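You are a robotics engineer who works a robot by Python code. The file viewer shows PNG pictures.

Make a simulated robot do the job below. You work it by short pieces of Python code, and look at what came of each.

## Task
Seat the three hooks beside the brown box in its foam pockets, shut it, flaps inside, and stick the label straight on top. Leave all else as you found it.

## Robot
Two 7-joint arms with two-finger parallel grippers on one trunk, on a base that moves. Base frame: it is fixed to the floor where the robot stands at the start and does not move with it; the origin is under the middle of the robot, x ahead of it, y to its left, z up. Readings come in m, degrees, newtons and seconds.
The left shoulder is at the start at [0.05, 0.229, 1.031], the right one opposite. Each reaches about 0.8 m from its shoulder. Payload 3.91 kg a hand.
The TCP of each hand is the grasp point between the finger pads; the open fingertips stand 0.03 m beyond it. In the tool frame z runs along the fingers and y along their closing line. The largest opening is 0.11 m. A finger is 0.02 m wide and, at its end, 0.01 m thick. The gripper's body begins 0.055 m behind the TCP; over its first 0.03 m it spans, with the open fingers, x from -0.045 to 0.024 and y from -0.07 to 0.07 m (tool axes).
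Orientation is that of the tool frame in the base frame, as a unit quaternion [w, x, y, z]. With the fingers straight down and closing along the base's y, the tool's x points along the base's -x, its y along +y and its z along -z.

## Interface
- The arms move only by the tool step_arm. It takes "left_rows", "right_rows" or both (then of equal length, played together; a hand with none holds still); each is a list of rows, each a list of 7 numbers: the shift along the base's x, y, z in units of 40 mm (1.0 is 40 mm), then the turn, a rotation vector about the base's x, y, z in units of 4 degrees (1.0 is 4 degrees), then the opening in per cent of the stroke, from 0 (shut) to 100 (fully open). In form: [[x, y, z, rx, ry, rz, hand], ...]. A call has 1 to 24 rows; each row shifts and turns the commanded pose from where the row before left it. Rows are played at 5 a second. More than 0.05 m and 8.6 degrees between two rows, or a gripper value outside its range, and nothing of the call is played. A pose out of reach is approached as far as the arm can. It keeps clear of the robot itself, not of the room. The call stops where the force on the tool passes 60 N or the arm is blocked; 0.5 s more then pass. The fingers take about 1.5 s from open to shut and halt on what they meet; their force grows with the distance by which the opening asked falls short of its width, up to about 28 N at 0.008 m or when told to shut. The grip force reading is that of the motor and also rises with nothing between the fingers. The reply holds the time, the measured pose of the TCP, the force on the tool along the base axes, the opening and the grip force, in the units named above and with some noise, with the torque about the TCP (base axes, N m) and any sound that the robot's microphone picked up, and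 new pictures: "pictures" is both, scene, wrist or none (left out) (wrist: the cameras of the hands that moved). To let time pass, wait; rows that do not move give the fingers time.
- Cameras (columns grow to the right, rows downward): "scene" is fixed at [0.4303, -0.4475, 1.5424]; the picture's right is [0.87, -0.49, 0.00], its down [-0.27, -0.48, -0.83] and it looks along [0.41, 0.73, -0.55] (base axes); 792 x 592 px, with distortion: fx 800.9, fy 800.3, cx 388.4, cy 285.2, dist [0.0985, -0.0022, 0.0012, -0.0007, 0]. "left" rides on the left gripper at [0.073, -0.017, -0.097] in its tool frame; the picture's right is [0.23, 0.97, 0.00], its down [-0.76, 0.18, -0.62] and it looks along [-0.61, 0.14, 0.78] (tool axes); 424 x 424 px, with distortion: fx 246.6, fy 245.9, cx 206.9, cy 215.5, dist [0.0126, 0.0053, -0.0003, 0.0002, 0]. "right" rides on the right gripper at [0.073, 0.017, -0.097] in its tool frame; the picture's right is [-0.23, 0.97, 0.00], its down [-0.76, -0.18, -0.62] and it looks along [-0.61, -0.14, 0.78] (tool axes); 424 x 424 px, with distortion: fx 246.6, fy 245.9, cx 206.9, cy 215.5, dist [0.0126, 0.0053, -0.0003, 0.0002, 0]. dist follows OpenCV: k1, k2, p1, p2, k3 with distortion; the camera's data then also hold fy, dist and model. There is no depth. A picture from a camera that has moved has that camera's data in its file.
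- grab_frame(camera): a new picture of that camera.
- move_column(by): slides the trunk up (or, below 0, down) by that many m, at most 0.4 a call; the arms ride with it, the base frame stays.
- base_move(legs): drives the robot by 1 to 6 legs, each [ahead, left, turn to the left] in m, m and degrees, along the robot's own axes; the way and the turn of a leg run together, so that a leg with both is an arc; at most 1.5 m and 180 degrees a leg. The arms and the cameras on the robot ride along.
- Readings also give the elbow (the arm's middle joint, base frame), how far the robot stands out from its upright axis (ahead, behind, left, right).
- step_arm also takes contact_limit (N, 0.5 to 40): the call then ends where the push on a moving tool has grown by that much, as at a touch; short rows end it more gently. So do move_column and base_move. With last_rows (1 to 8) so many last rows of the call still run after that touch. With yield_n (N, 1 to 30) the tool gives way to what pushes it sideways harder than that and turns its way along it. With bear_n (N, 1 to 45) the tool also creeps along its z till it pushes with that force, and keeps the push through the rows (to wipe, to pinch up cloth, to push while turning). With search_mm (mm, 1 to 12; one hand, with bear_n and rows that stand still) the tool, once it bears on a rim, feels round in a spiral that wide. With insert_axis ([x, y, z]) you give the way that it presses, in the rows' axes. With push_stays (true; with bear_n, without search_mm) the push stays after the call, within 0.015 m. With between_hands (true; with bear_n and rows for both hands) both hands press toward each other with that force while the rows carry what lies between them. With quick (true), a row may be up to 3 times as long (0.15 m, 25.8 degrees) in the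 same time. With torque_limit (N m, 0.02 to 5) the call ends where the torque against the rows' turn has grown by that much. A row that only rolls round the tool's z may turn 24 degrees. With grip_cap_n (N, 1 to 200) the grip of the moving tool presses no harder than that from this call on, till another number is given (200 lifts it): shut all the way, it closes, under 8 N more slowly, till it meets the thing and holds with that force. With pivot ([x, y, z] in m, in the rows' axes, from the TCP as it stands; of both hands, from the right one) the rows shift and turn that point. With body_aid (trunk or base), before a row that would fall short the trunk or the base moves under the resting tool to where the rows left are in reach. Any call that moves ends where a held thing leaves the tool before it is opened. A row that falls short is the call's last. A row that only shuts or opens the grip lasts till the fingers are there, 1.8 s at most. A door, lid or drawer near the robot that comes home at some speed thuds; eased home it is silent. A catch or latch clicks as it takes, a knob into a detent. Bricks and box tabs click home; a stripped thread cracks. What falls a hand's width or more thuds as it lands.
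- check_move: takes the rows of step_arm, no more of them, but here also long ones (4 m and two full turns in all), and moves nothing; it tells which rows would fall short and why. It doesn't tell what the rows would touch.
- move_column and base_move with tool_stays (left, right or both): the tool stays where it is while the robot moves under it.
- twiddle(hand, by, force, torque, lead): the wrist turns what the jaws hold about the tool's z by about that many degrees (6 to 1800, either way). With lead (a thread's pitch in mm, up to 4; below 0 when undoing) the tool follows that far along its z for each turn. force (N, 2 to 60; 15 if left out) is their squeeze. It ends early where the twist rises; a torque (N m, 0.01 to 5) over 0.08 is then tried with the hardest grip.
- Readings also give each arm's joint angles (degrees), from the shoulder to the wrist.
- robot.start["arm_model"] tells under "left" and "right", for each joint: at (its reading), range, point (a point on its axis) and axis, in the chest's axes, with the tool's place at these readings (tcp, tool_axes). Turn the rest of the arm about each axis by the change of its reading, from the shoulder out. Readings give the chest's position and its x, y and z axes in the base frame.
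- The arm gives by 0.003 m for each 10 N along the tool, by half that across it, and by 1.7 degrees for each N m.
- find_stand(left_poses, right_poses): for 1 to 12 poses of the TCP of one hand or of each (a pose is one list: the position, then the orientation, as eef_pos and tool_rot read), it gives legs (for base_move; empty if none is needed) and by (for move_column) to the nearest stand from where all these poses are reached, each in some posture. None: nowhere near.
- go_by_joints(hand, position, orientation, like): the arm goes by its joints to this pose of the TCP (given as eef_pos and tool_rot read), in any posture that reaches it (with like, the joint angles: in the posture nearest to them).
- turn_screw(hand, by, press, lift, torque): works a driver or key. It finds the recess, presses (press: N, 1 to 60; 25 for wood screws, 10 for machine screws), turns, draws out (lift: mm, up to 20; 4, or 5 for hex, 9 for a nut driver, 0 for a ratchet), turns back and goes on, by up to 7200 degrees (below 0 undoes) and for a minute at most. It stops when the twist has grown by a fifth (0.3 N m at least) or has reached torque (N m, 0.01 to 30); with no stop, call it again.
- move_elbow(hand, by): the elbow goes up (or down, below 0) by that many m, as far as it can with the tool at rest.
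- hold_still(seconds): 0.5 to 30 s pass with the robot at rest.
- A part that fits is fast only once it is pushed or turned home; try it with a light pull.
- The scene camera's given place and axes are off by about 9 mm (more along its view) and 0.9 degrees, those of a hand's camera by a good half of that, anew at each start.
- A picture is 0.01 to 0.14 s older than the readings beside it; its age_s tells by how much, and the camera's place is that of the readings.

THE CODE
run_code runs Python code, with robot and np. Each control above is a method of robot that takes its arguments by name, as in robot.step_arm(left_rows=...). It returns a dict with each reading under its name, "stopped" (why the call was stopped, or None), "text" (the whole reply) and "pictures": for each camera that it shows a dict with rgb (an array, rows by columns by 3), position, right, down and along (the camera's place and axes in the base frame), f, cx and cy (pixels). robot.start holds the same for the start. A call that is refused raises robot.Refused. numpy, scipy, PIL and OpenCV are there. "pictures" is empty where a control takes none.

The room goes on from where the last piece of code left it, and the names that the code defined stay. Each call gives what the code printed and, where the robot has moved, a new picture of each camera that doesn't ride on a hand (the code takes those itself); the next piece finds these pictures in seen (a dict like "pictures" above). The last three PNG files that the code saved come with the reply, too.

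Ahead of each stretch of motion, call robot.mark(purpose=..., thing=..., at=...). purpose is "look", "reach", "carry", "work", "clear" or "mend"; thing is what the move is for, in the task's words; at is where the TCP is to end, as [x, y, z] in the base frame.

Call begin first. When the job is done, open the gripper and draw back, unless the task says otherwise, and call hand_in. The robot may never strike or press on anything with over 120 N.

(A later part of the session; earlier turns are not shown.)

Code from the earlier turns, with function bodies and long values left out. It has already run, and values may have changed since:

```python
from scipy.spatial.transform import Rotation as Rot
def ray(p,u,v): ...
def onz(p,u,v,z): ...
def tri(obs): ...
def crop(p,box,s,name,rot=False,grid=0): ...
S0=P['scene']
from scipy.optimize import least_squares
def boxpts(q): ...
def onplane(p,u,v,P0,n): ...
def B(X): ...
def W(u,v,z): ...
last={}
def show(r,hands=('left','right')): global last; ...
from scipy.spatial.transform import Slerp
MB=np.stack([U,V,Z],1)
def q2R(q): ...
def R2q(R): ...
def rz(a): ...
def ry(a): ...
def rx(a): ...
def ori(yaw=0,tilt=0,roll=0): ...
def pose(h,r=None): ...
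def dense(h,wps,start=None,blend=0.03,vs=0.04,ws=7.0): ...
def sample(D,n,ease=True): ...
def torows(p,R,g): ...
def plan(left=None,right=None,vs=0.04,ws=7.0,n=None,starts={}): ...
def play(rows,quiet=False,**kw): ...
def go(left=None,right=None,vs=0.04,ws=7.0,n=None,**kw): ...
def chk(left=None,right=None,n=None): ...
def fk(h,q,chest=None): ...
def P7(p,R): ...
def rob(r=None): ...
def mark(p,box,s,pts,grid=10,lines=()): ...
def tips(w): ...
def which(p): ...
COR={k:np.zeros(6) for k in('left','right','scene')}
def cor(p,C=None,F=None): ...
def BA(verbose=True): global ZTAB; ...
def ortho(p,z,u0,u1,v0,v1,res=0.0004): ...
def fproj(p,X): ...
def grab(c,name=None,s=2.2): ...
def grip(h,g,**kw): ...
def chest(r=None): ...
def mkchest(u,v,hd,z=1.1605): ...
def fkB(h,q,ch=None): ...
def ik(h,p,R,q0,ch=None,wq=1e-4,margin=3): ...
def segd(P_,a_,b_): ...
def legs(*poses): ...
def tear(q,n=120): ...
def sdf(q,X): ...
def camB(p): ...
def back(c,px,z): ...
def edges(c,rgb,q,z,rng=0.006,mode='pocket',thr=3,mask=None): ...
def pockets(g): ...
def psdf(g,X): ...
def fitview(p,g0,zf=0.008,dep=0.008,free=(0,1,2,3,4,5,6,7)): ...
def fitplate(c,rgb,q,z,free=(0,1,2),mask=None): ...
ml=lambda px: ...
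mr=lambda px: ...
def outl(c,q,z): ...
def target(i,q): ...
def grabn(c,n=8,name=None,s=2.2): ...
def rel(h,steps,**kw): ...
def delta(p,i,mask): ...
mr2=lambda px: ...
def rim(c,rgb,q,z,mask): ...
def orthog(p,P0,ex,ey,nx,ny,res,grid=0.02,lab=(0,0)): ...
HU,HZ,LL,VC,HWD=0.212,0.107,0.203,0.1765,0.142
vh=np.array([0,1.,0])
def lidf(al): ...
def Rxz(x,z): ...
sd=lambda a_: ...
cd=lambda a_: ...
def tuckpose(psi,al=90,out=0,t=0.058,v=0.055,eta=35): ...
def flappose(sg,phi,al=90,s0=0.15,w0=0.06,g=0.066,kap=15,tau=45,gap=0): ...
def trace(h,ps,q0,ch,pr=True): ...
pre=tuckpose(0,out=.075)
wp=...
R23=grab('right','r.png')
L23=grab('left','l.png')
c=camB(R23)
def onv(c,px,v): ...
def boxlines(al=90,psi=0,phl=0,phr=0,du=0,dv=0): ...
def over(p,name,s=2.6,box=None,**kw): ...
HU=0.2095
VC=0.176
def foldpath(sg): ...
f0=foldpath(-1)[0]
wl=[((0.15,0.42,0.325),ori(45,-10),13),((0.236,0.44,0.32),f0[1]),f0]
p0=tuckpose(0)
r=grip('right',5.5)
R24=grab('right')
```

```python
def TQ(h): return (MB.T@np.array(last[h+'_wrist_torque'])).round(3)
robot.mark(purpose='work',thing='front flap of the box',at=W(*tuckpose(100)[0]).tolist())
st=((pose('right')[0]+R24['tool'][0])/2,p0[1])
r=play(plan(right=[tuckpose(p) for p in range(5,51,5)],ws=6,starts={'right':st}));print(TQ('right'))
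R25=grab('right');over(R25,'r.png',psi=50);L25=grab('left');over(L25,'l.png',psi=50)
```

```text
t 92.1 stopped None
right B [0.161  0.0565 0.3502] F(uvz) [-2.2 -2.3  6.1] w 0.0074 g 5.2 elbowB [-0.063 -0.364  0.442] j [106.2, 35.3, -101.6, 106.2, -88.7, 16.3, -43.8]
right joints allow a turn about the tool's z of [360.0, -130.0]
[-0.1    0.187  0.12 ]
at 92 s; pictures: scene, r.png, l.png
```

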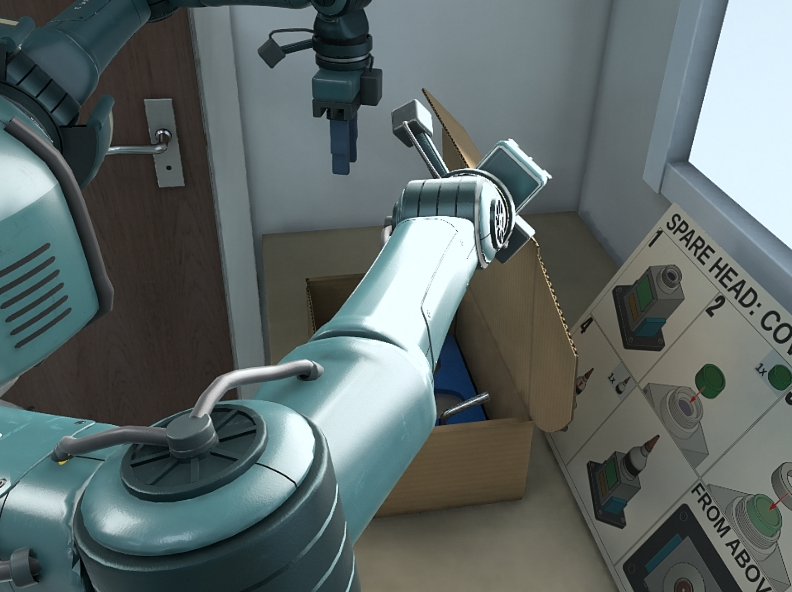

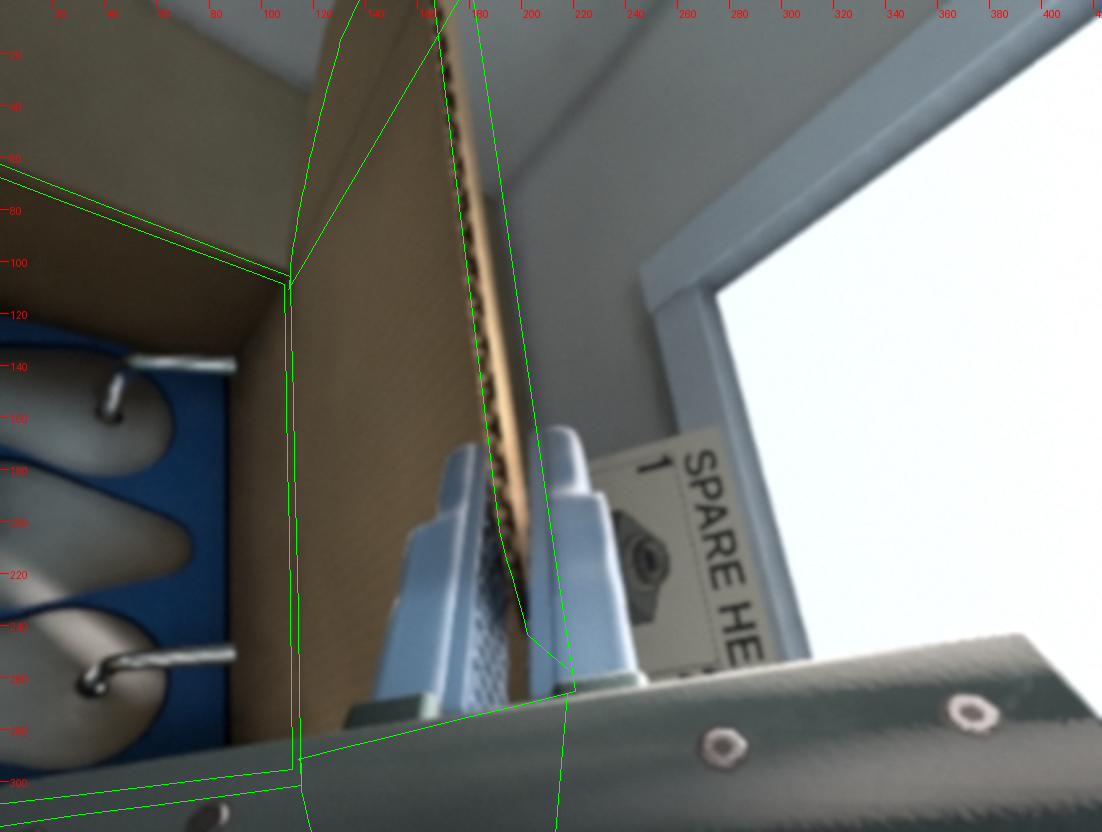

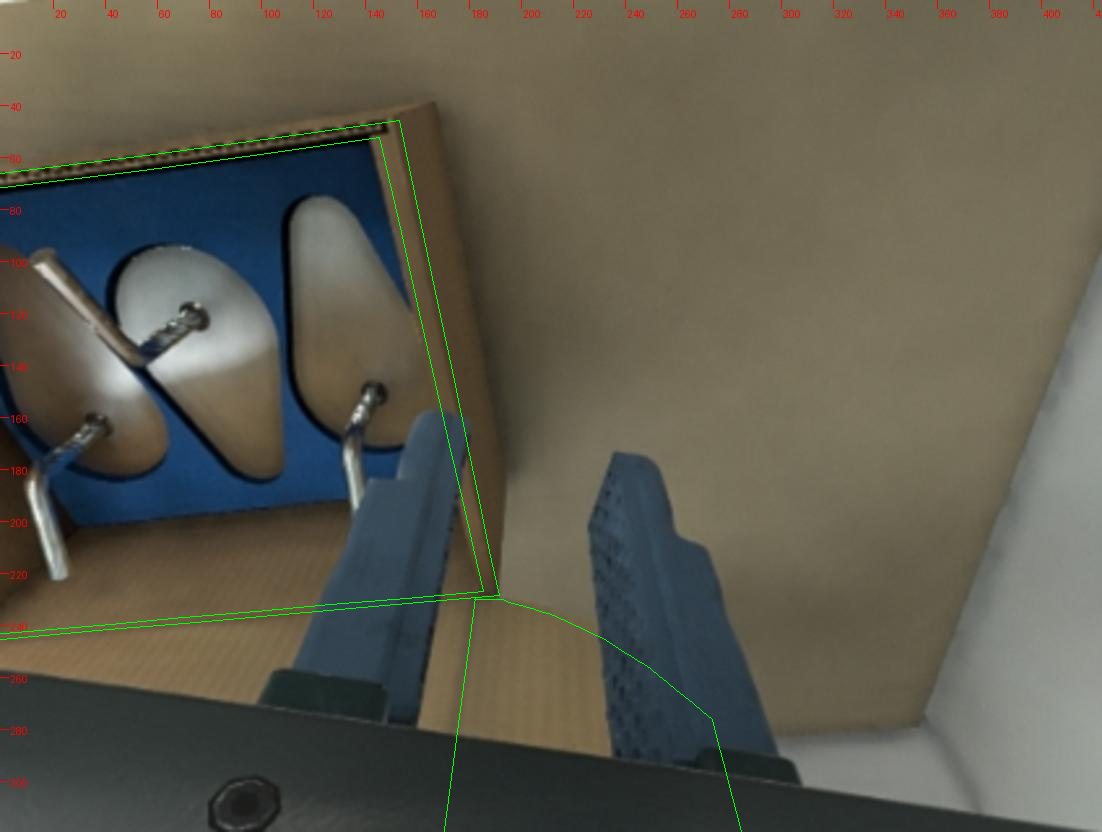

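```python
c=camB(R25)
X=onv(c,(149,20),VC+HWD);print('left crease pt',X,np.degrees(np.arctan2(X[2]-HZ,HU-X[0])))
cs=camB(seen['scene'])
print('right flap corner',onv(camB(S0),(588,354),-0.071),onv(cs,(577,356),-0.071))
print('tuck far corner',onv(camB(S0),(482,66),0.298),onv(cs,(423,89),0.298))
print(R25['tool'][0],(R25['tool'][1]*tuckpose(50)[1].inv()).as_rotvec(degrees=True))
over(R25,'r.png',al=85,psi=36)
```

```text
left crease pt [0.1959 0.318  0.2666] 85.125584893616
right flap corner [ 0.216  -0.071   0.2638] [ 0.2067 -0.071   0.2628]
tuck far corner [0.2153 0.298  0.388 ] [0.1484 0.298  0.3657]
[0.1615 0.0548 0.3499] [ 0.1928 -0.0764  0.52  ]
at 92 s; pictures: r.png
```

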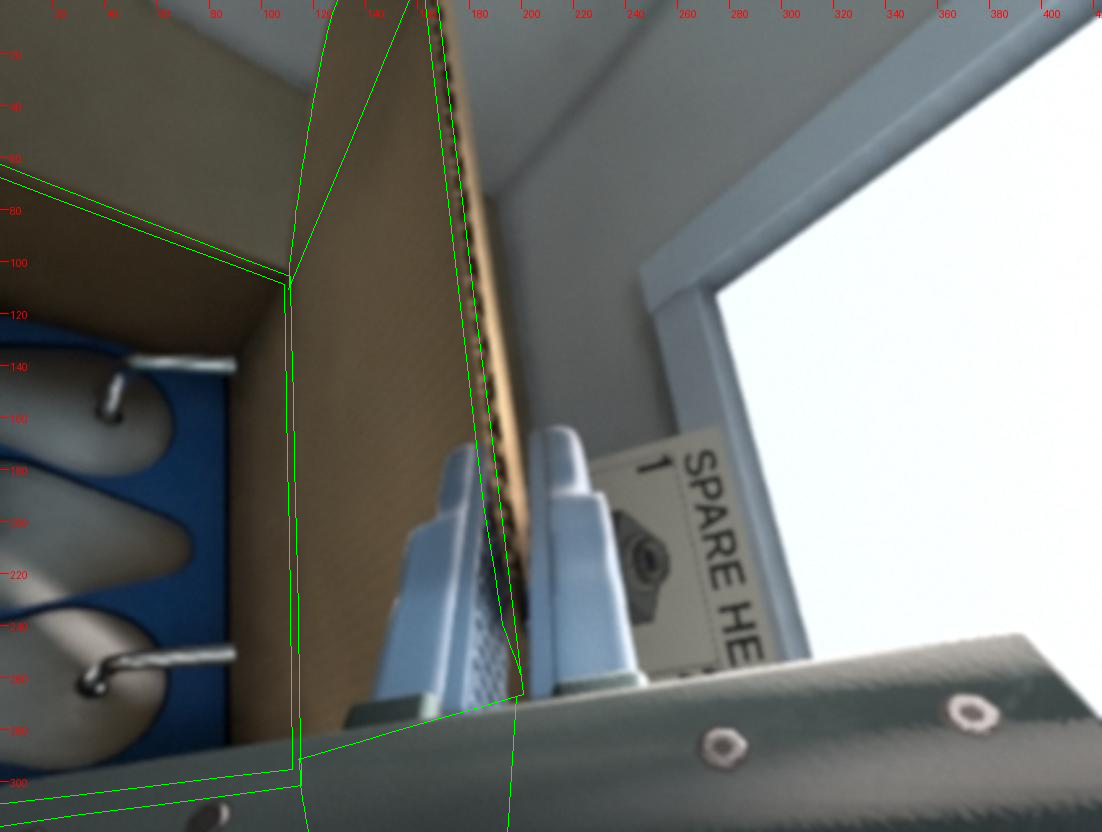

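```python
pc=(R25['tool'][0]+pose('right')[0])/2;Rc=tuckpose(50)[1];C=np.array([0.195,pc[1],0.3095])
wr=[(C+ry(-d).apply(pc-C)+[0,0,0.0015*min(1,d/20)],ry(-d)*Rc) for d in np.linspace(0,62,13)[1:]]
def foldpath(sg,al=90):
    return [flappose(sg,ph,al,s0,w0,g,k,ta,gp) for ph,s0,w0,g,k,ta,gp in ((0,.11,.088,.014,0,30,.012),(20,.11,.088,.014,0,32,0),(40,.112,.088,.025,3,35,0),(58,.12,.085,.045,7,38,0),(74,.135,.076,.062,11,41,0),(86,.147,.066,.072,14,44,0),(96,.152,.06,.072,15,45,0))]
f0=foldpath(-1,87)[0]
wl=[((0.15,0.42,0.325),ori(45,-10),13),((0.23,0.44,0.32),f0[1]),f0]
chk(left=wl,right=wr)
r=play(plan(left=wl,right=wr,starts={'right':(pc,Rc)}));print(TQ('right'),r['stands out'])
R26=grab('right');over(R26,'r.png',al=86,psi=99);L26=grab('left');over(L26,'l.png',al=86,psi=99)
```

```text
every row is in reach
t 96.4 stopped None
left B [0.2349 0.4258 0.2457] F(uvz) [ 0.3 -0.9  0.4] w 0.0155 g 0.0 elbowB [-0.071  0.5    0.42 ] j [106.7, 54.3, -115.5, 53.4, 134.8, -84.2, 86.7]
right B [0.1441 0.0542 0.2976] F(uvz) [-0.4  1.3  2.4] w 0.0069 g 3.0 elbowB [-0.119 -0.345  0.188] j [44.7, 31.5, -58.0, 110.8, -164.9, 4.5, -68.8]
left joints allow a turn about the tool's z of [260.0, -90.0]
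right joints allow a turn about the tool's z of [270.0, -100.0]
[-0.057  0.128 -0.04 ] [0.605, 0.295, 0.558, 0.446]
at 96 s; pictures: scene, r.png, l.png
```

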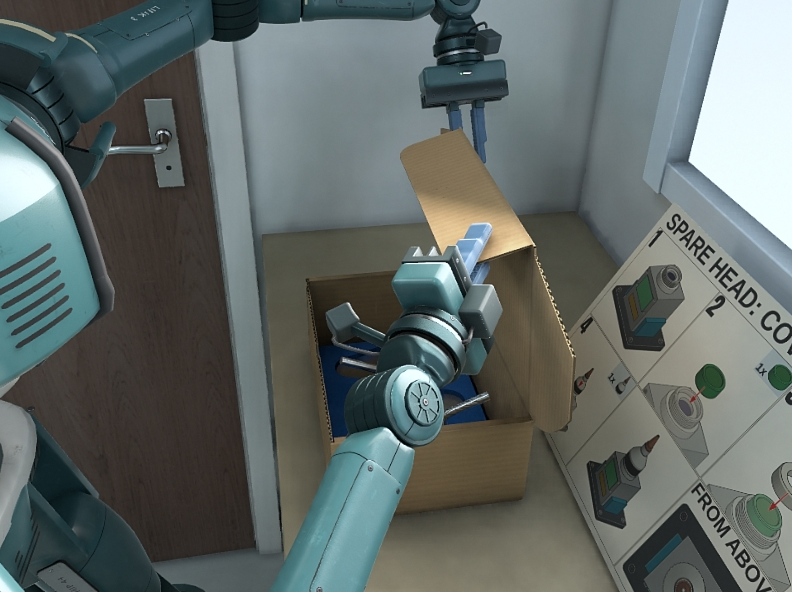

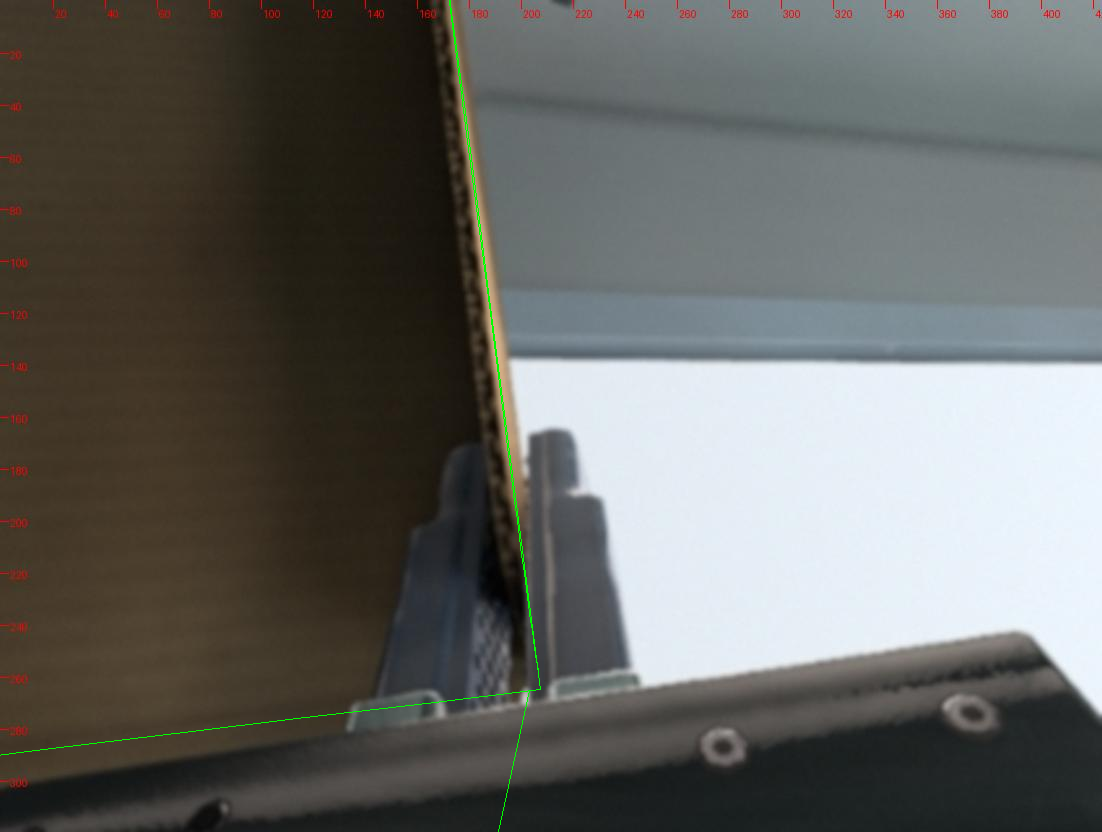

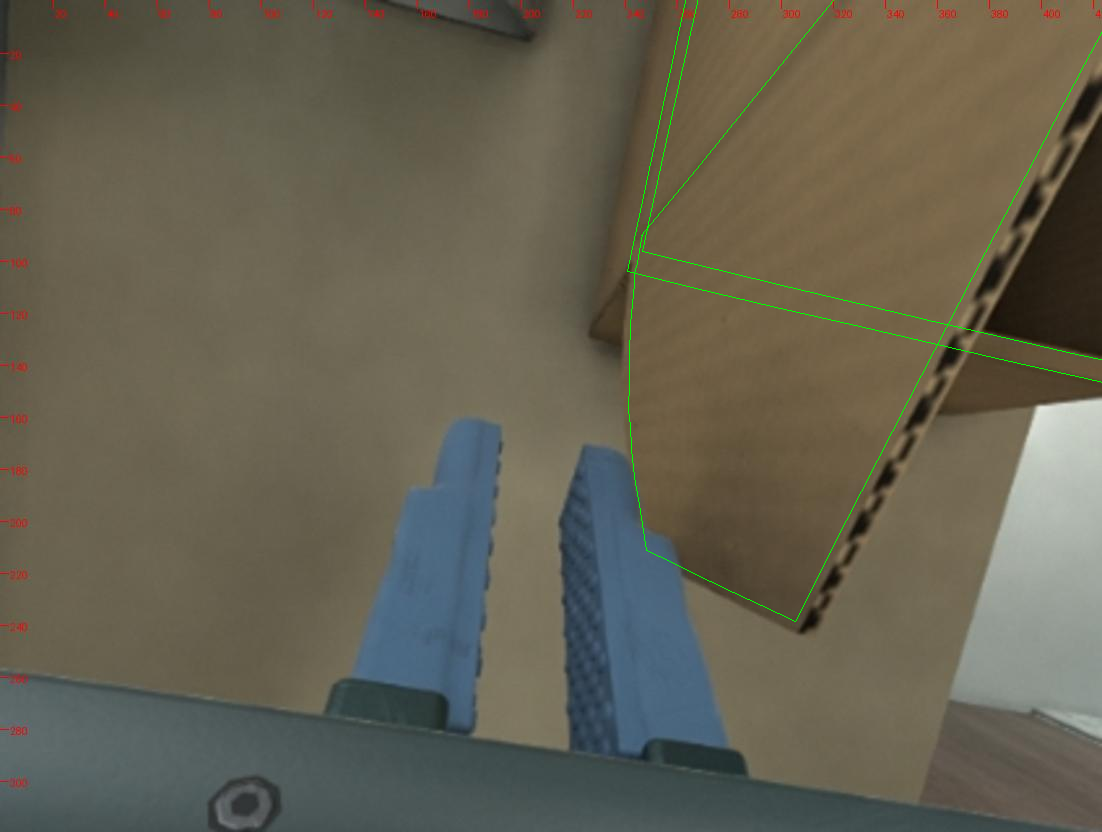

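```python
def smooth(ps,k=3):
    from scipy.interpolate import PchipInterpolator
    t=np.arange(len(ps));tt=np.linspace(0,len(ps)-1,(len(ps)-1)*k+1)
    Pp=PchipInterpolator(t,np.array([p[0] for p in ps]))(tt);Rr=Slerp(t,Rot.concatenate([p[1] for p in ps]))(tt);g=np.interp(tt,t,[p[2] for p in ps])
    return [(Pp[i],Rr[i],g[i]) for i in range(len(tt))]
def est(h,p=None):
    p=p or grab(h);a_,b_=pose(h);return ((a_+p['tool'][0])/2,Rot.concatenate([b_,p['tool'][1]]).mean())
wl=smooth(foldpath(-1,86))[1:]
chk(left=wl)
robot.mark(purpose='work',thing='left side flap of the box',at=W(*wl[-1][0]).tolist())
r=play(plan(left=wl,vs=0.016,starts={'left':est('left',L26)}));show(r);print(TQ('left'),r['stands out'],wl[-1][0])
R27=grab('right');L27=grab('left');over(L27,'l.png',al=86,psi=101,phl=96)
```

```text
every row is in reach
t 99.1 stopped stopped in row 10 (right hand): the held thing left the tool; the commanded pose is now the measured one
left B [0.1695 0.3526 0.2637] F(uvz) [0.1 2.8 0.1] w 0.0682 g 0.3 elbowB [-0.106  0.528  0.416] j [108.4, 62.0, -112.3, 73.6, 141.7, -84.8, 85.7]
left joints allow a turn about the tool's z of [260.0, -90.0]
stopped in row 10 (right hand) the held thing left the tool; the commanded pose is now the measured one
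t 99.1 stopped stopped in row 10 (right hand): the held thing left the tool; the commanded pose is now the measured one
left B [0.1695 0.3526 0.2637] F(uvz) [0.1 2.8 0.1] w 0.0682 g 0.3 elbowB [-0.106  0.528  0.416] j [108.4, 62.0, -112.3, 73.6, 141.7, -84.8, 85.7]
right B [0.1452 0.0539 0.2971] F(uvz) [-0.2 -0.6  2.3] w 0.006 g 1.6 elbowB [-0.119 -0.346  0.186] j [44.7, 31.7, -58.0, 110.7, -164.7, 4.2, -68.9]
left joints allow a turn about the tool's z of [260.0, -90.0]
stopped in row 10 (right hand) the held thing left the tool; the commanded pose is now the measured one
[ 0.061 -0.021 -0.07 ] [0.558, 0.295, 0.558, 0.446] [0.1814 0.3319 0.2751]
at 99 s; pictures: scene, l.png
```

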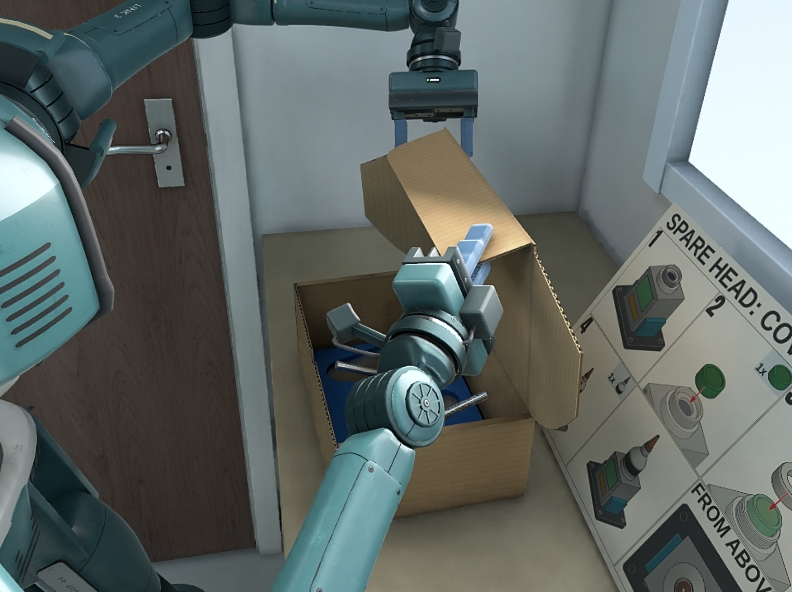

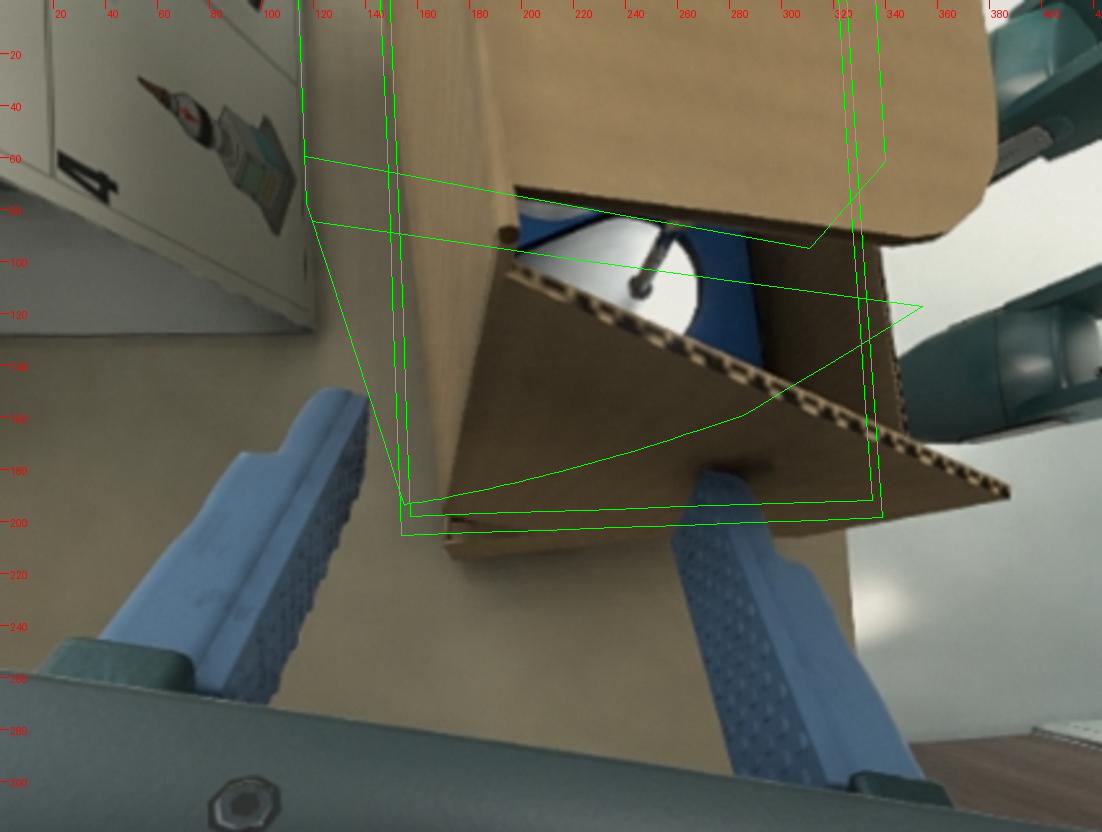

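```python
S27=seen['scene']
crop(S27,(270,100,610,540),3.4,'a.png',grid=10)
crop(L27,(120,40,424,240),5,'b.png',grid=10)
crop(R27,(0,0,424,320),2,'c.png',grid=20)
```

```text
at 99 s; pictures: a.png, b.png, c.png
```

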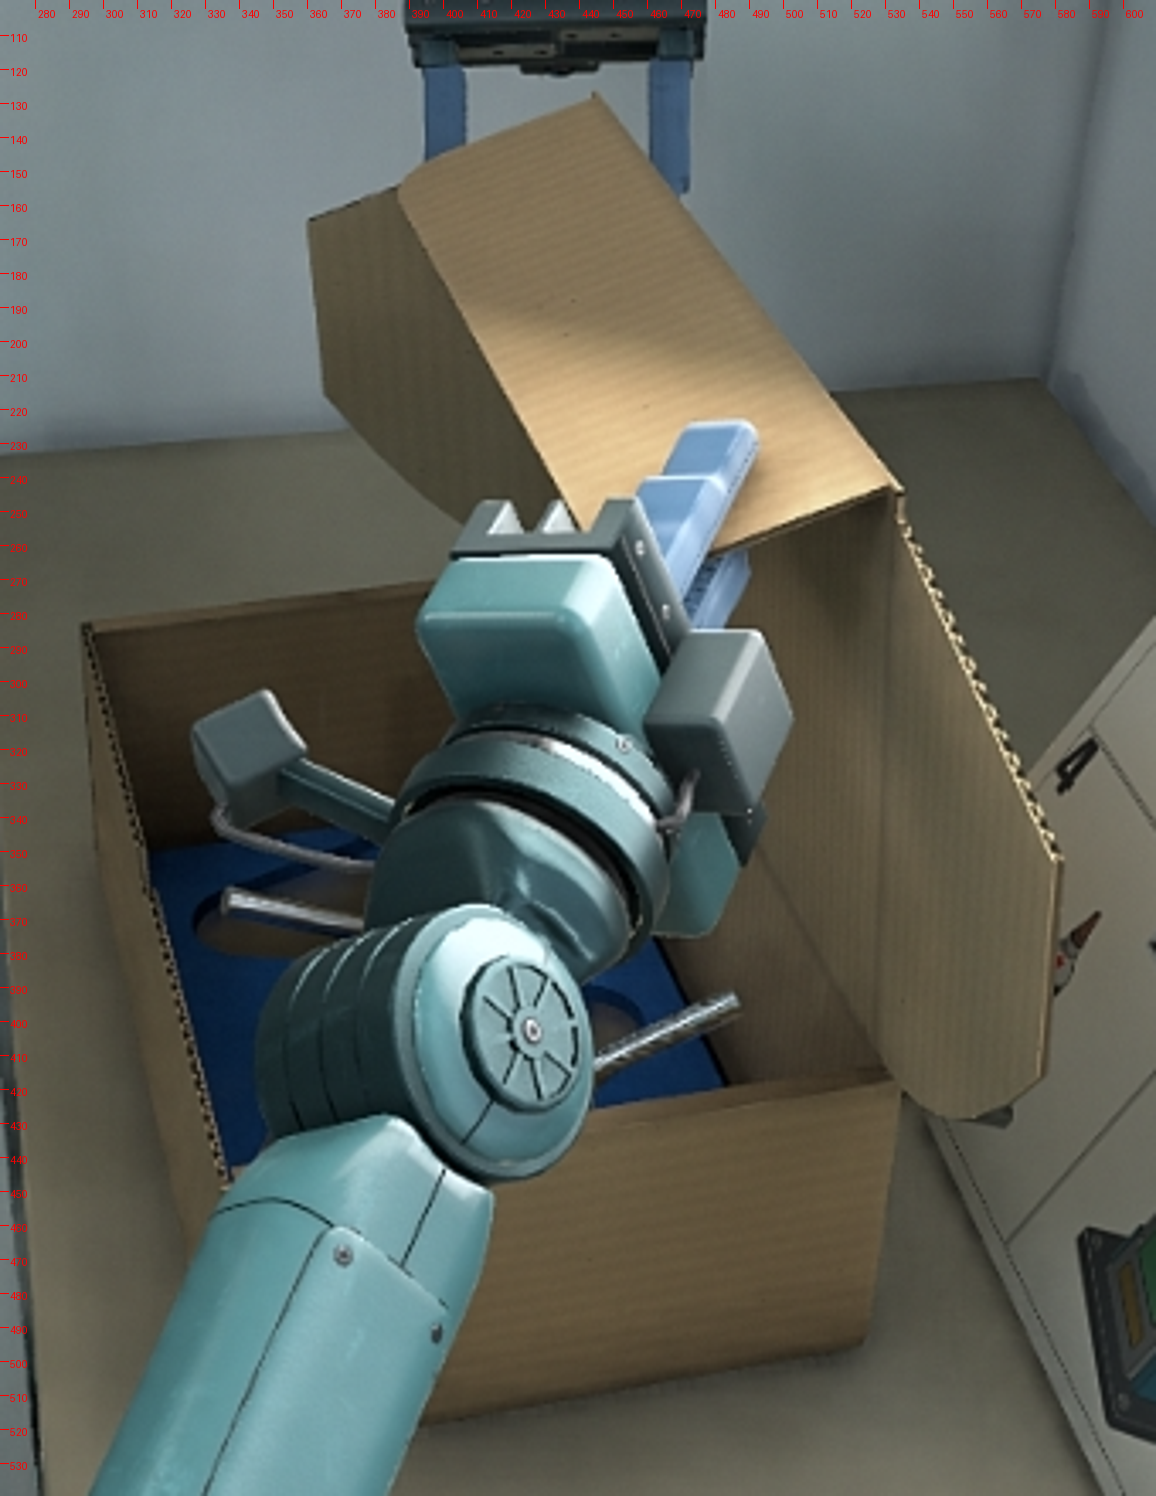

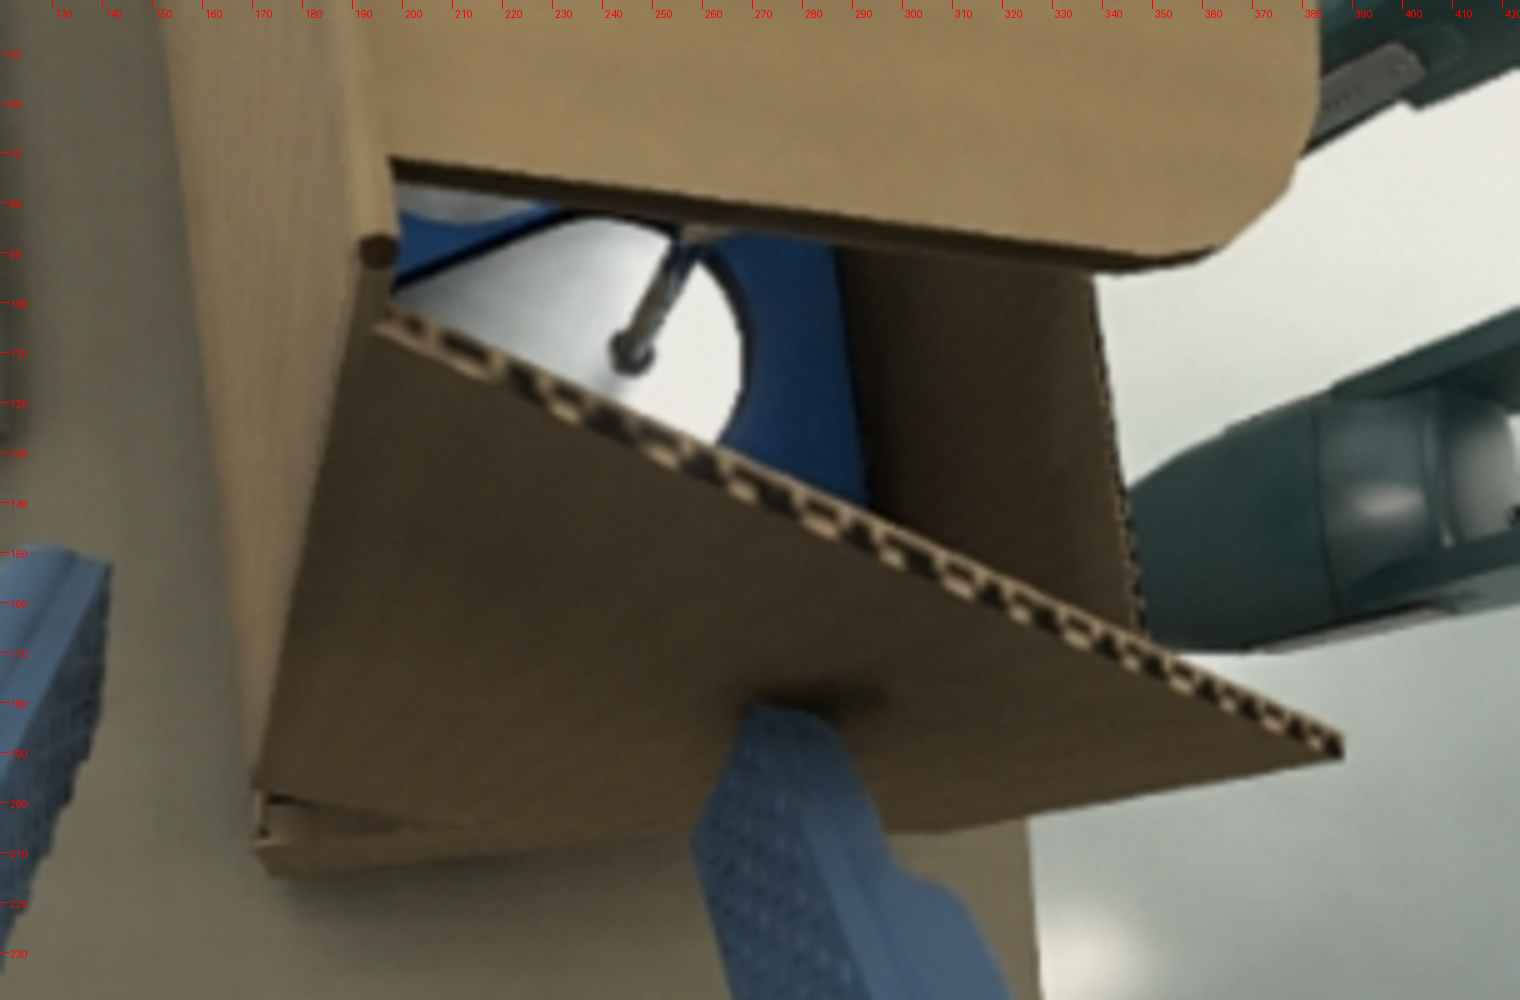

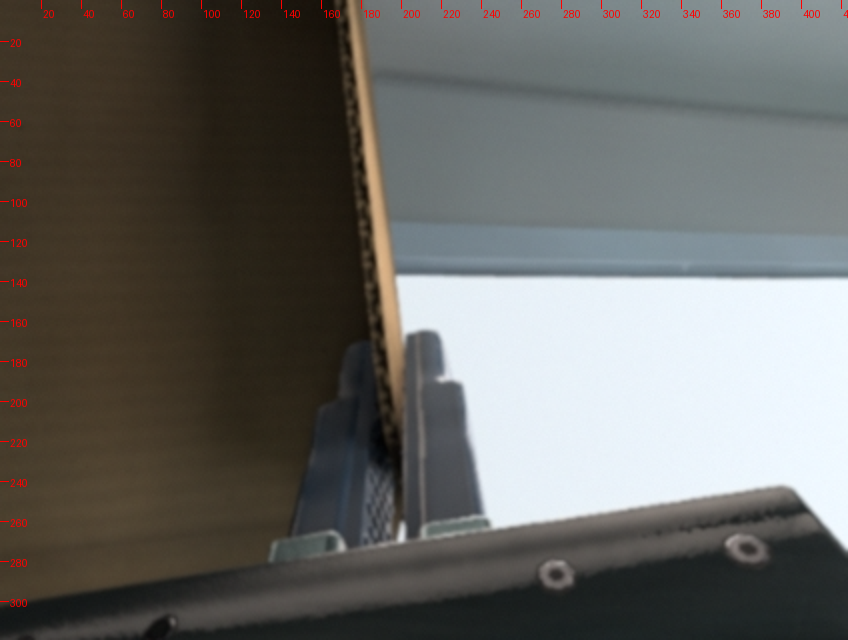

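```python
ST=dict(du=0,dv=0,yaw=0,al=90,psi=0,phl=0,phr=0);BC=np.array([.106,.176,0])
def TB(p,st=None): st=st or ST;return BC+rz(st['yaw']).apply(np.array(p)-BC)+[st['du'],st['dv'],0]
def TBi(p,st=None): st=st or ST;return BC+rz(-st['yaw']).apply(np.array(p)-BC-[st['du'],st['dv'],0])
def TP(w,st=None): st=st or ST;return (TB(w[0],st),rz(st['yaw'])*w[1],*w[2:])
def named(n,st):
    s,w=lidf(st['al']);H=np.array([HU,0,HZ])
    if len(n)==3: p=np.array([HU-.209 if n[1]=='f' else HU+.002,VC-.1545 if n[0]=='n' else VC+.1545,.105 if n[2]=='t' else -.01])
    elif n[:3]=='lid': p=H+LL*s+(VC+(HWD if n[3]=='L' else -HWD))*vh
    elif n[:4]=='flap':
        sg=-1 if n[4]=='L' else 1;ph=st['phl' if sg<0 else 'phr'];p=H+(VC-sg*HWD)*vh+s*(.162 if n[5]=='1' else .09)+.106*(-sg*vh*cd(ph)+w*sd(ph))
    elif n[:4]=='tuck':
        sg=-1 if n[4]=='L' else 1;p=H+LL*s+(VC-sg*.131)*vh+.075*(s*cd(st['psi'])+w*sd(st['psi']))
    return TB(p,st)
F0={'nft':(330.5,443),'nfb':(333.5,522),'nbt':(532.5,421),'nbb':(522.5,498.5),'fft':(305.5,278.5),'fbt':(461,265),'lidR':(550.5,241),'flapR1':(587.5,354),'flapR2':(576.5,419.5),'flapL1':(450.5,127),'lidL':(473,126)}
Z0=dict(ST);c00=COR['scene'].copy()
def f(x):
    COR['scene']=x;c=camB(S0);return np.r_[np.concatenate([fproj(c,named(n,Z0))[0]-px for n,px in F0.items()]),(x-c00)/np.array([.01,.01,.02,.01,.01,.01])]
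s=least_squares(f,c00,x_scale=.001);COR['scene']=s.x;print(s.x,s.fun.round(1))
def fitstate(obs,free,upd=True):
    cs_=[(camB(p),d) for p,d in obs]
    def f(x):
        st=dict(ST);st.update(zip(free,x));return np.concatenate([fproj(c,named(n,st))[0]-px for c,d in cs_ for n,px in d.items()])
    s=least_squares(f,[ST[k] for k in free],x_scale=[.001 if k[0]=='d' else 1 for k in free],loss='soft_l1')
    o=dict(zip(free,[round(float(x),4) for x in s.x]));print(o,s.fun.round(1))
    if upd: ST.update(o)
    return o
ST.update(al=86,psi=101,phl=75)
oS=(S27,{'fft':(293,283),'nft':(335,450),'nbt':(535,417),'nbb':(524.5,494),'lidR':(534,243.5),'lidL':(444,128),'flapR1':(580.5,351.5),'flapR2':(576.5,415.5),'flapL1':(360.5,164),'flapL2':(365,215.5)})
oL=(L27,{'fbt':(170.5,209),'fbb':(174,215),'lidL':(195,89.5),'flapL1':(388,188.5)})
fitstate([oL],['du','dv','yaw','al','phl'],False)
fitstate([oS],['du','dv','yaw','al','phl','phr'],False)
fitstate([oS,oL],['du','dv','yaw','al','phl','phr'])
_bl=boxlines
def over(p,name,s=2.6,box=None,**kw):
    st=dict(ST);st.update(kw);c=camB(p);ls=[]
    for l in _bl(st['al'],st['psi'],st['phl'],st['phr']):
        l=TB(l,st);l=l[(l-c['position'])@c['along']>.03]
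        if len(l)>1: ls.append(np.clip(fproj(c,l),-2000,2000))
    mark(p,box or ((250,80,650,560) if p['f']>500 else (0,0,424,320)),s,[],grid=20,lines=ls).save(name)
over(L27,'l.png');over(S27,'s.png')
def fingers(h,st=None):
    st=st or ST;p,R=est(h);g=last[h+'_gripper_width'];s,w=lidf(st['al'])
    for sy in(1,-1):
        X=TBi(p+R.apply([.01,sy*g/2,.03]),st)-[HU,0,HZ];print(h,sy,'s %.4f w %.4f v %.4f'%(X@s,X@w,X[1]))
fingers('left')
```

```text
[-0.0096 -0.0012  0.0279  0.0013  0.0062 -0.0066] [-0.5  0.9 -0.4  0.6  0.7  0.6  0.   0.5  0.4 -0.4  0.5  0.5  0.2  3.9  0.  -2.1 -0.6 -2.5  0.3 -2.1 -0.3  0.1 -0.9 -0.1 -0.  -0.2  0.5 -0.6]
{'du': -0.0019, 'dv': -0.0043, 'yaw': 5.1469, 'al': 84.468, 'phl': 73.0317} [-1.4  0.1 -0.2  0.6 -0.1 -0.2  0.8  0.1]
{'du': -0.0066, 'dv': -0.0025, 'yaw': 3.9379, 'al': 85.1007, 'phl': 76.3065, 'phr': 0.3446} [ 0.5  0.3  0.3  0.1  0.1  0.8 -0.1  1.1  0.   1.3  0.4 -0.7  0.1 -1.6 -0.5 -2.  -0.8  0.3 -0.  -0.3]
{'du': -0.0061, 'dv': -0.0026, 'yaw': 3.8538, 'al': 84.7363, 'phl': 74.3198, 'phr': 0.0288} [ 1.   0.3  0.6  0.1  0.4  1.   0.2  1.3 -0.9  1.7  0.  -0.4 -0.1 -1.3 -0.2 -1.8 -0.8 -0.4  0.3 -1.2 -0.8 -0.3  0.2  0.3 -0.3 -0.   1.9 -0.1]
left 1 s 0.1443 w 0.0480 v 0.3336
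left -1 s 0.1426 w -0.0173 v 0.3140
at 99 s; pictures: l.png, s.png
```

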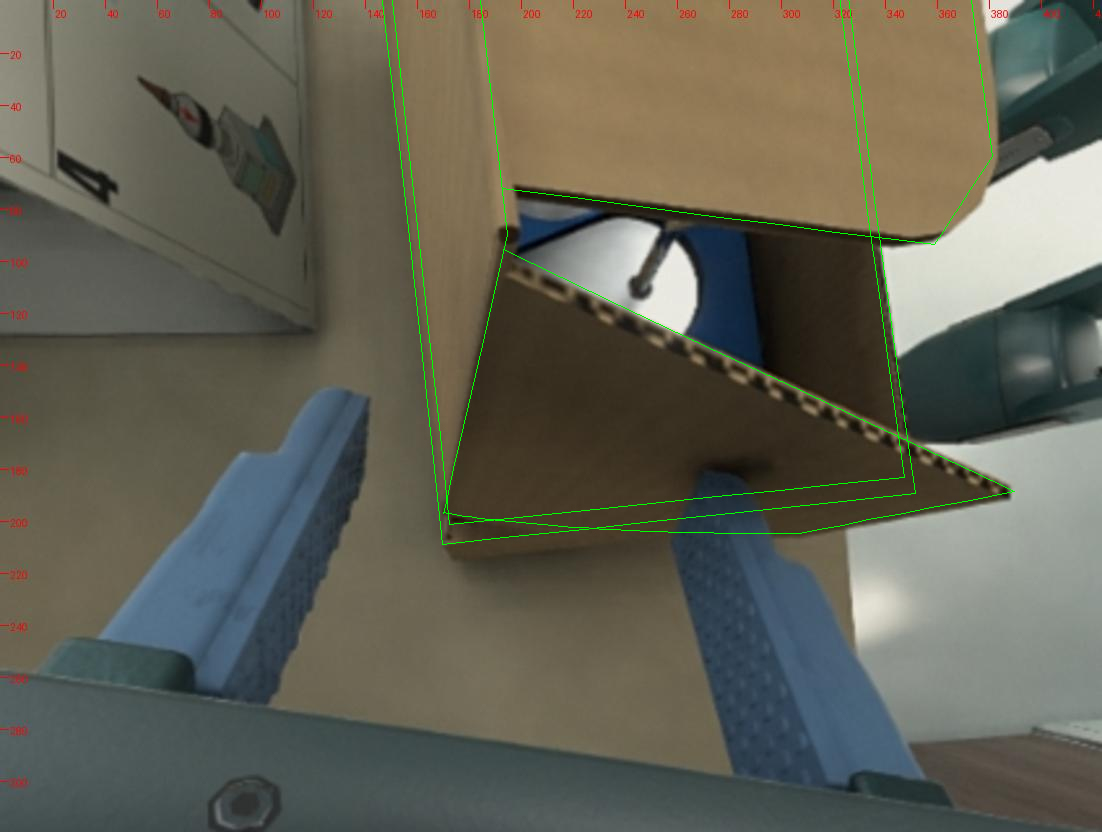

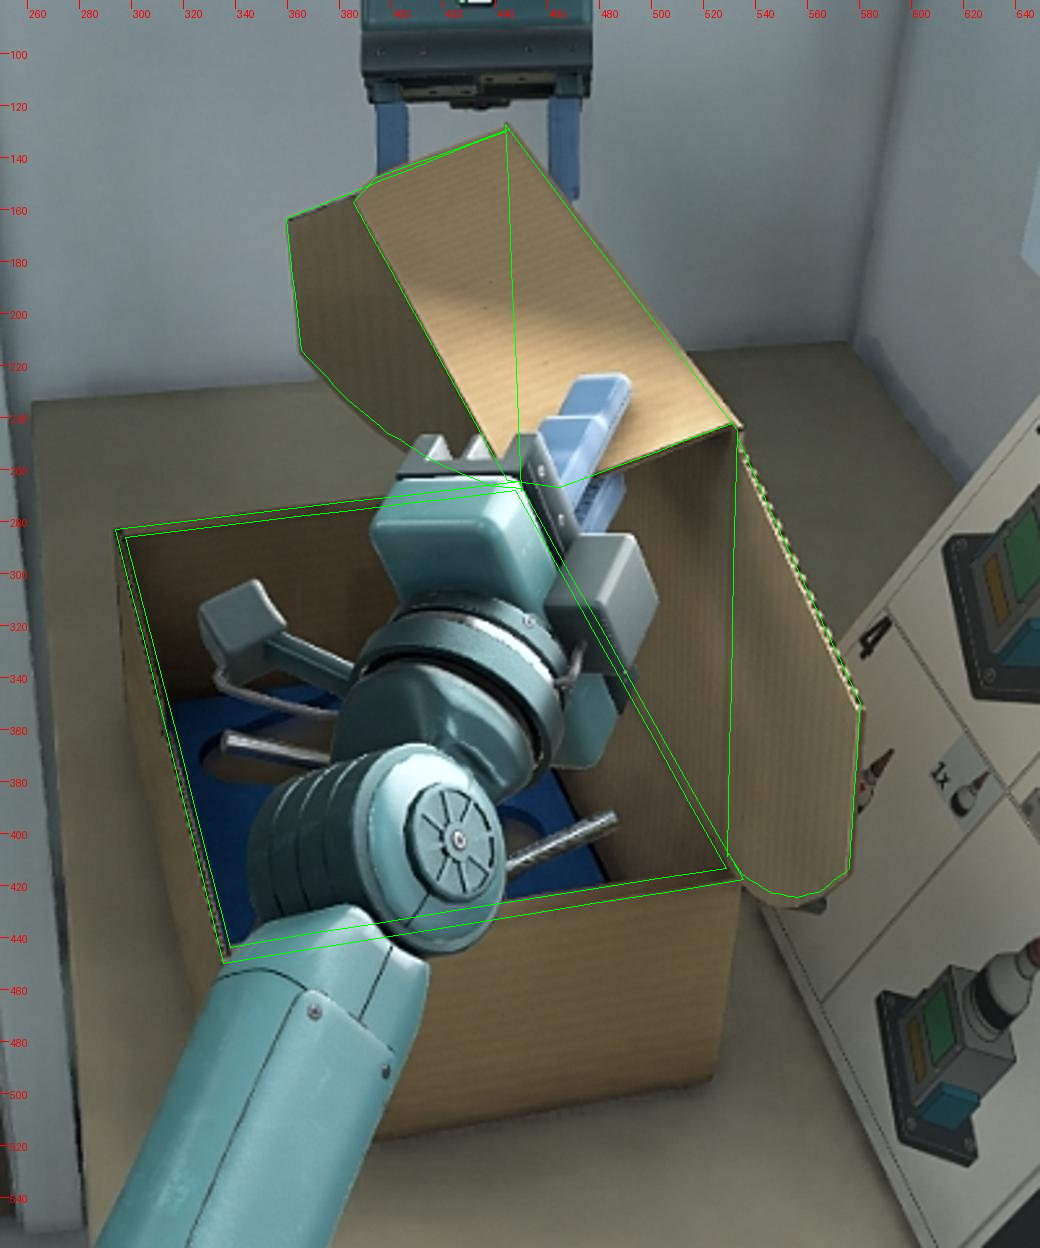

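```python
def holdpose(sg,al,s0,wA,phi=96,wB=-0.002,kap=16,tau=44):
    s,w=lidf(al);e=sg*vh*cd(kap)+w*sd(kap);z=e*sd(tau)-s*cd(tau);x=e*cd(tau)+s*sd(tau);yA=w*cd(kap)-sg*vh*sd(kap)
    A=np.array([HU,VC-sg*(HWD+.002/sd(phi)+wA*cd(phi)/sd(phi)),HZ])+s0*s+wA*w;g=(wA-wB)/cd(kap)
    return A-.01*x-.03*z-g/2*yA,Rxz(x,z),g/.11*100
wl=[TP(holdpose(-1,ST['al'],.145,.050,86,-.012)),TP(holdpose(-1,ST['al'],.146,.051,96,-.005))]
r=play(plan(left=wl,vs=0.007,starts={'left':est('left',L27)}));show(r);print(TQ('left'))
L28=grab('left');over(L28,'l.png',phl=96);fingers('left')
```

```text
t 100.4 stopped None
left B [0.1613 0.3339 0.2648] F(uvz) [-0.7  2.2 -0.3] w 0.0597 g 0.2 elbowB [-0.116  0.533  0.417] j [108.7, 64.0, -111.4, 79.4, 141.3, -80.8, 88.4]
left joints allow a turn about the tool's z of [270.0, -90.0]
t 100.4 stopped None
left B [0.1613 0.3339 0.2648] F(uvz) [-0.7  2.2 -0.3] w 0.0597 g 0.2 elbowB [-0.116  0.533  0.417] j [108.7, 64.0, -111.4, 79.4, 141.3, -80.8, 88.4]
right B [0.1452 0.0539 0.2971] F(uvz) [ 0.4 -1.2  2.2] w 0.006 g 1.7 elbowB [-0.119 -0.346  0.186] j [44.7, 31.6, -58.0, 110.7, -164.7, 4.2, -68.9]
left joints allow a turn about the tool's z of [270.0, -90.0]
[ 0.044 -0.005 -0.05 ]
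left 1 s 0.1454 w 0.0532 v 0.3146
left -1 s 0.1454 w -0.0042 v 0.2982
at 100 s; pictures: scene, l.png
```

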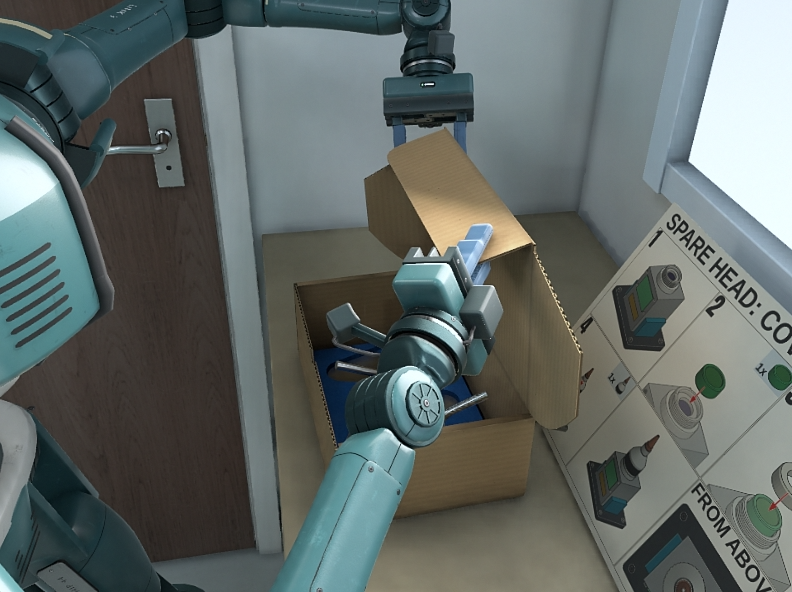

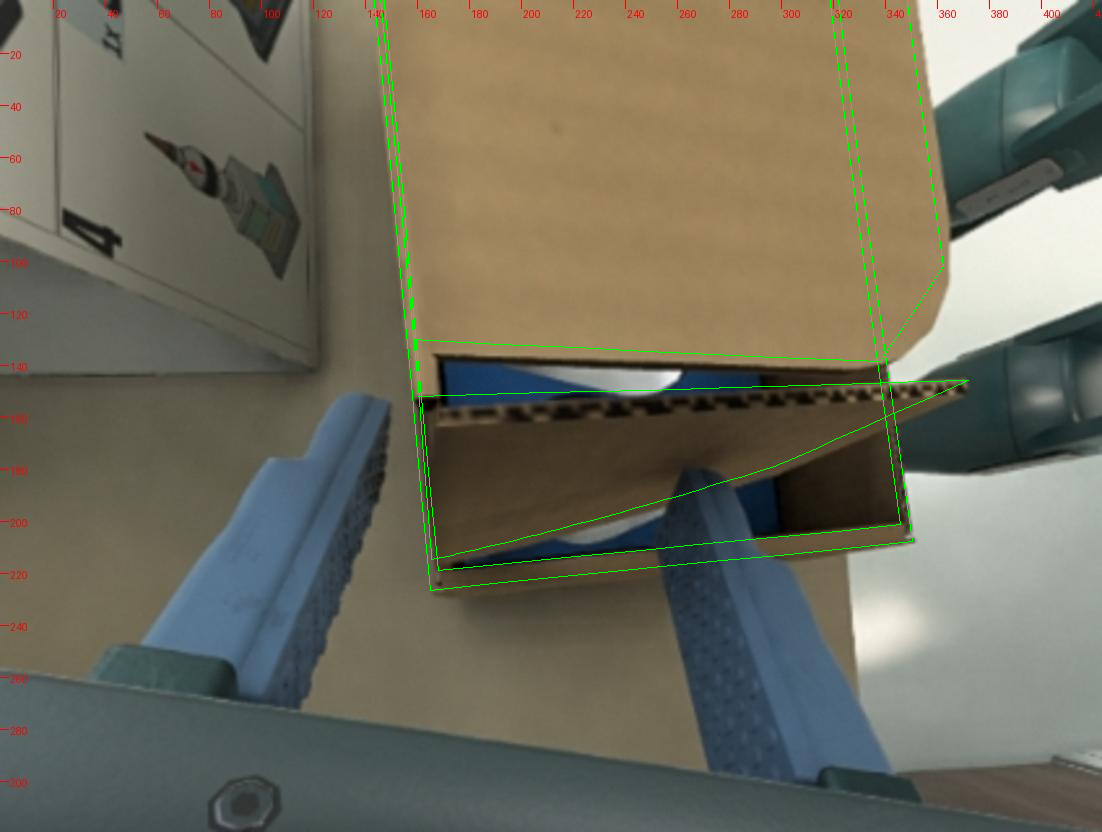

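```python
ST.update(phl=96,al=84.3,du=-0.007,dv=-0.002)
pc,Rc=est('right');C=np.array([0.195,pc[1],0.3095])
p1=C+ry(22).apply(pc-C);R1_=ry(30)*Rc
f0=TP(foldpath(1,ST['al'])[0])
wr=[(p1,R1_,27),(p1+[-0.005,-0.065,0.02],ry(42)*Rc,27),((0.19,-0.075,0.35),ry(80)*Rc,18),((f0[0][0]+.002,-0.085,0.32),f0[1],13),f0]
q=trace('right',wr,last['right_joint angles'],chest());chk(right=wr)
robot.mark(purpose='reach',thing='right side flap of the box',at=W(*f0[0]).tolist())
r=play(plan(right=wr,starts={'right':(pc,Rc)}));show(r)
R29=grab('right');over(R29,'r.png',psi=65);L29=grab('left');over(L29,'l.png',psi=65)
```

```text
[0.144 0.054 0.316] [  57.   34.  -60.  116. -139.   27.  -57.] err 0.000 elb [-0.09 -0.36  0.24] d 0.357
   [ 0.139 -0.011  0.336] [  63.   46.  -58.  119. -112.   31.  -63.] err 0.000 elb [-0.11 -0.41  0.28] d 0.345
   [ 0.19  -0.075  0.35 ] [ 72.  42. -52.  94. -74.  62. -67.] err 0.000 elb [-0.08 -0.39  0.31] d 0.447
   [ 0.239 -0.085  0.32 ] [ 90.  24. -66.  61. -78.  91. -59.] err 0.000 elb [-0.02 -0.31  0.38] d 0.546
   [ 0.237 -0.067  0.243] [ 82.  24. -69.  65. -82.  83. -59.] err 0.000 elb [-0.03 -0.31  0.34] d 0.535
every row is in reach
t 104.8 stopped None
right B [ 0.2376 -0.0659  0.2407] F(uvz) [-0.1 -0.3  0.3] w 0.0143 g 0.1 elbowB [-0.025 -0.31   0.347] j [82.3, 23.8, -68.8, 64.8, -81.7, 83.1, -59.4]
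right joints allow a turn about the tool's z of [230.0, -110.0]
t 104.8 stopped None
left B [0.1616 0.3341 0.2646] F(uvz) [1.1 2.1 0.1] w 0.0601 g 0.9 elbowB [-0.115  0.53   0.415] j [108.7, 64.0, -111.4, 79.4, 141.3, -80.7, 88.4]
right B [ 0.2376 -0.0659  0.2407] F(uvz) [-0.1 -0.3  0.3] w 0.0143 g 0.1 elbowB [-0.025 -0.31   0.347] j [82.3, 23.8, -68.8, 64.8, -81.7, 83.1, -59.4]
right joints allow a turn about the tool's z of [230.0, -110.0]
at 105 s; pictures: scene, r.png, l.png
```

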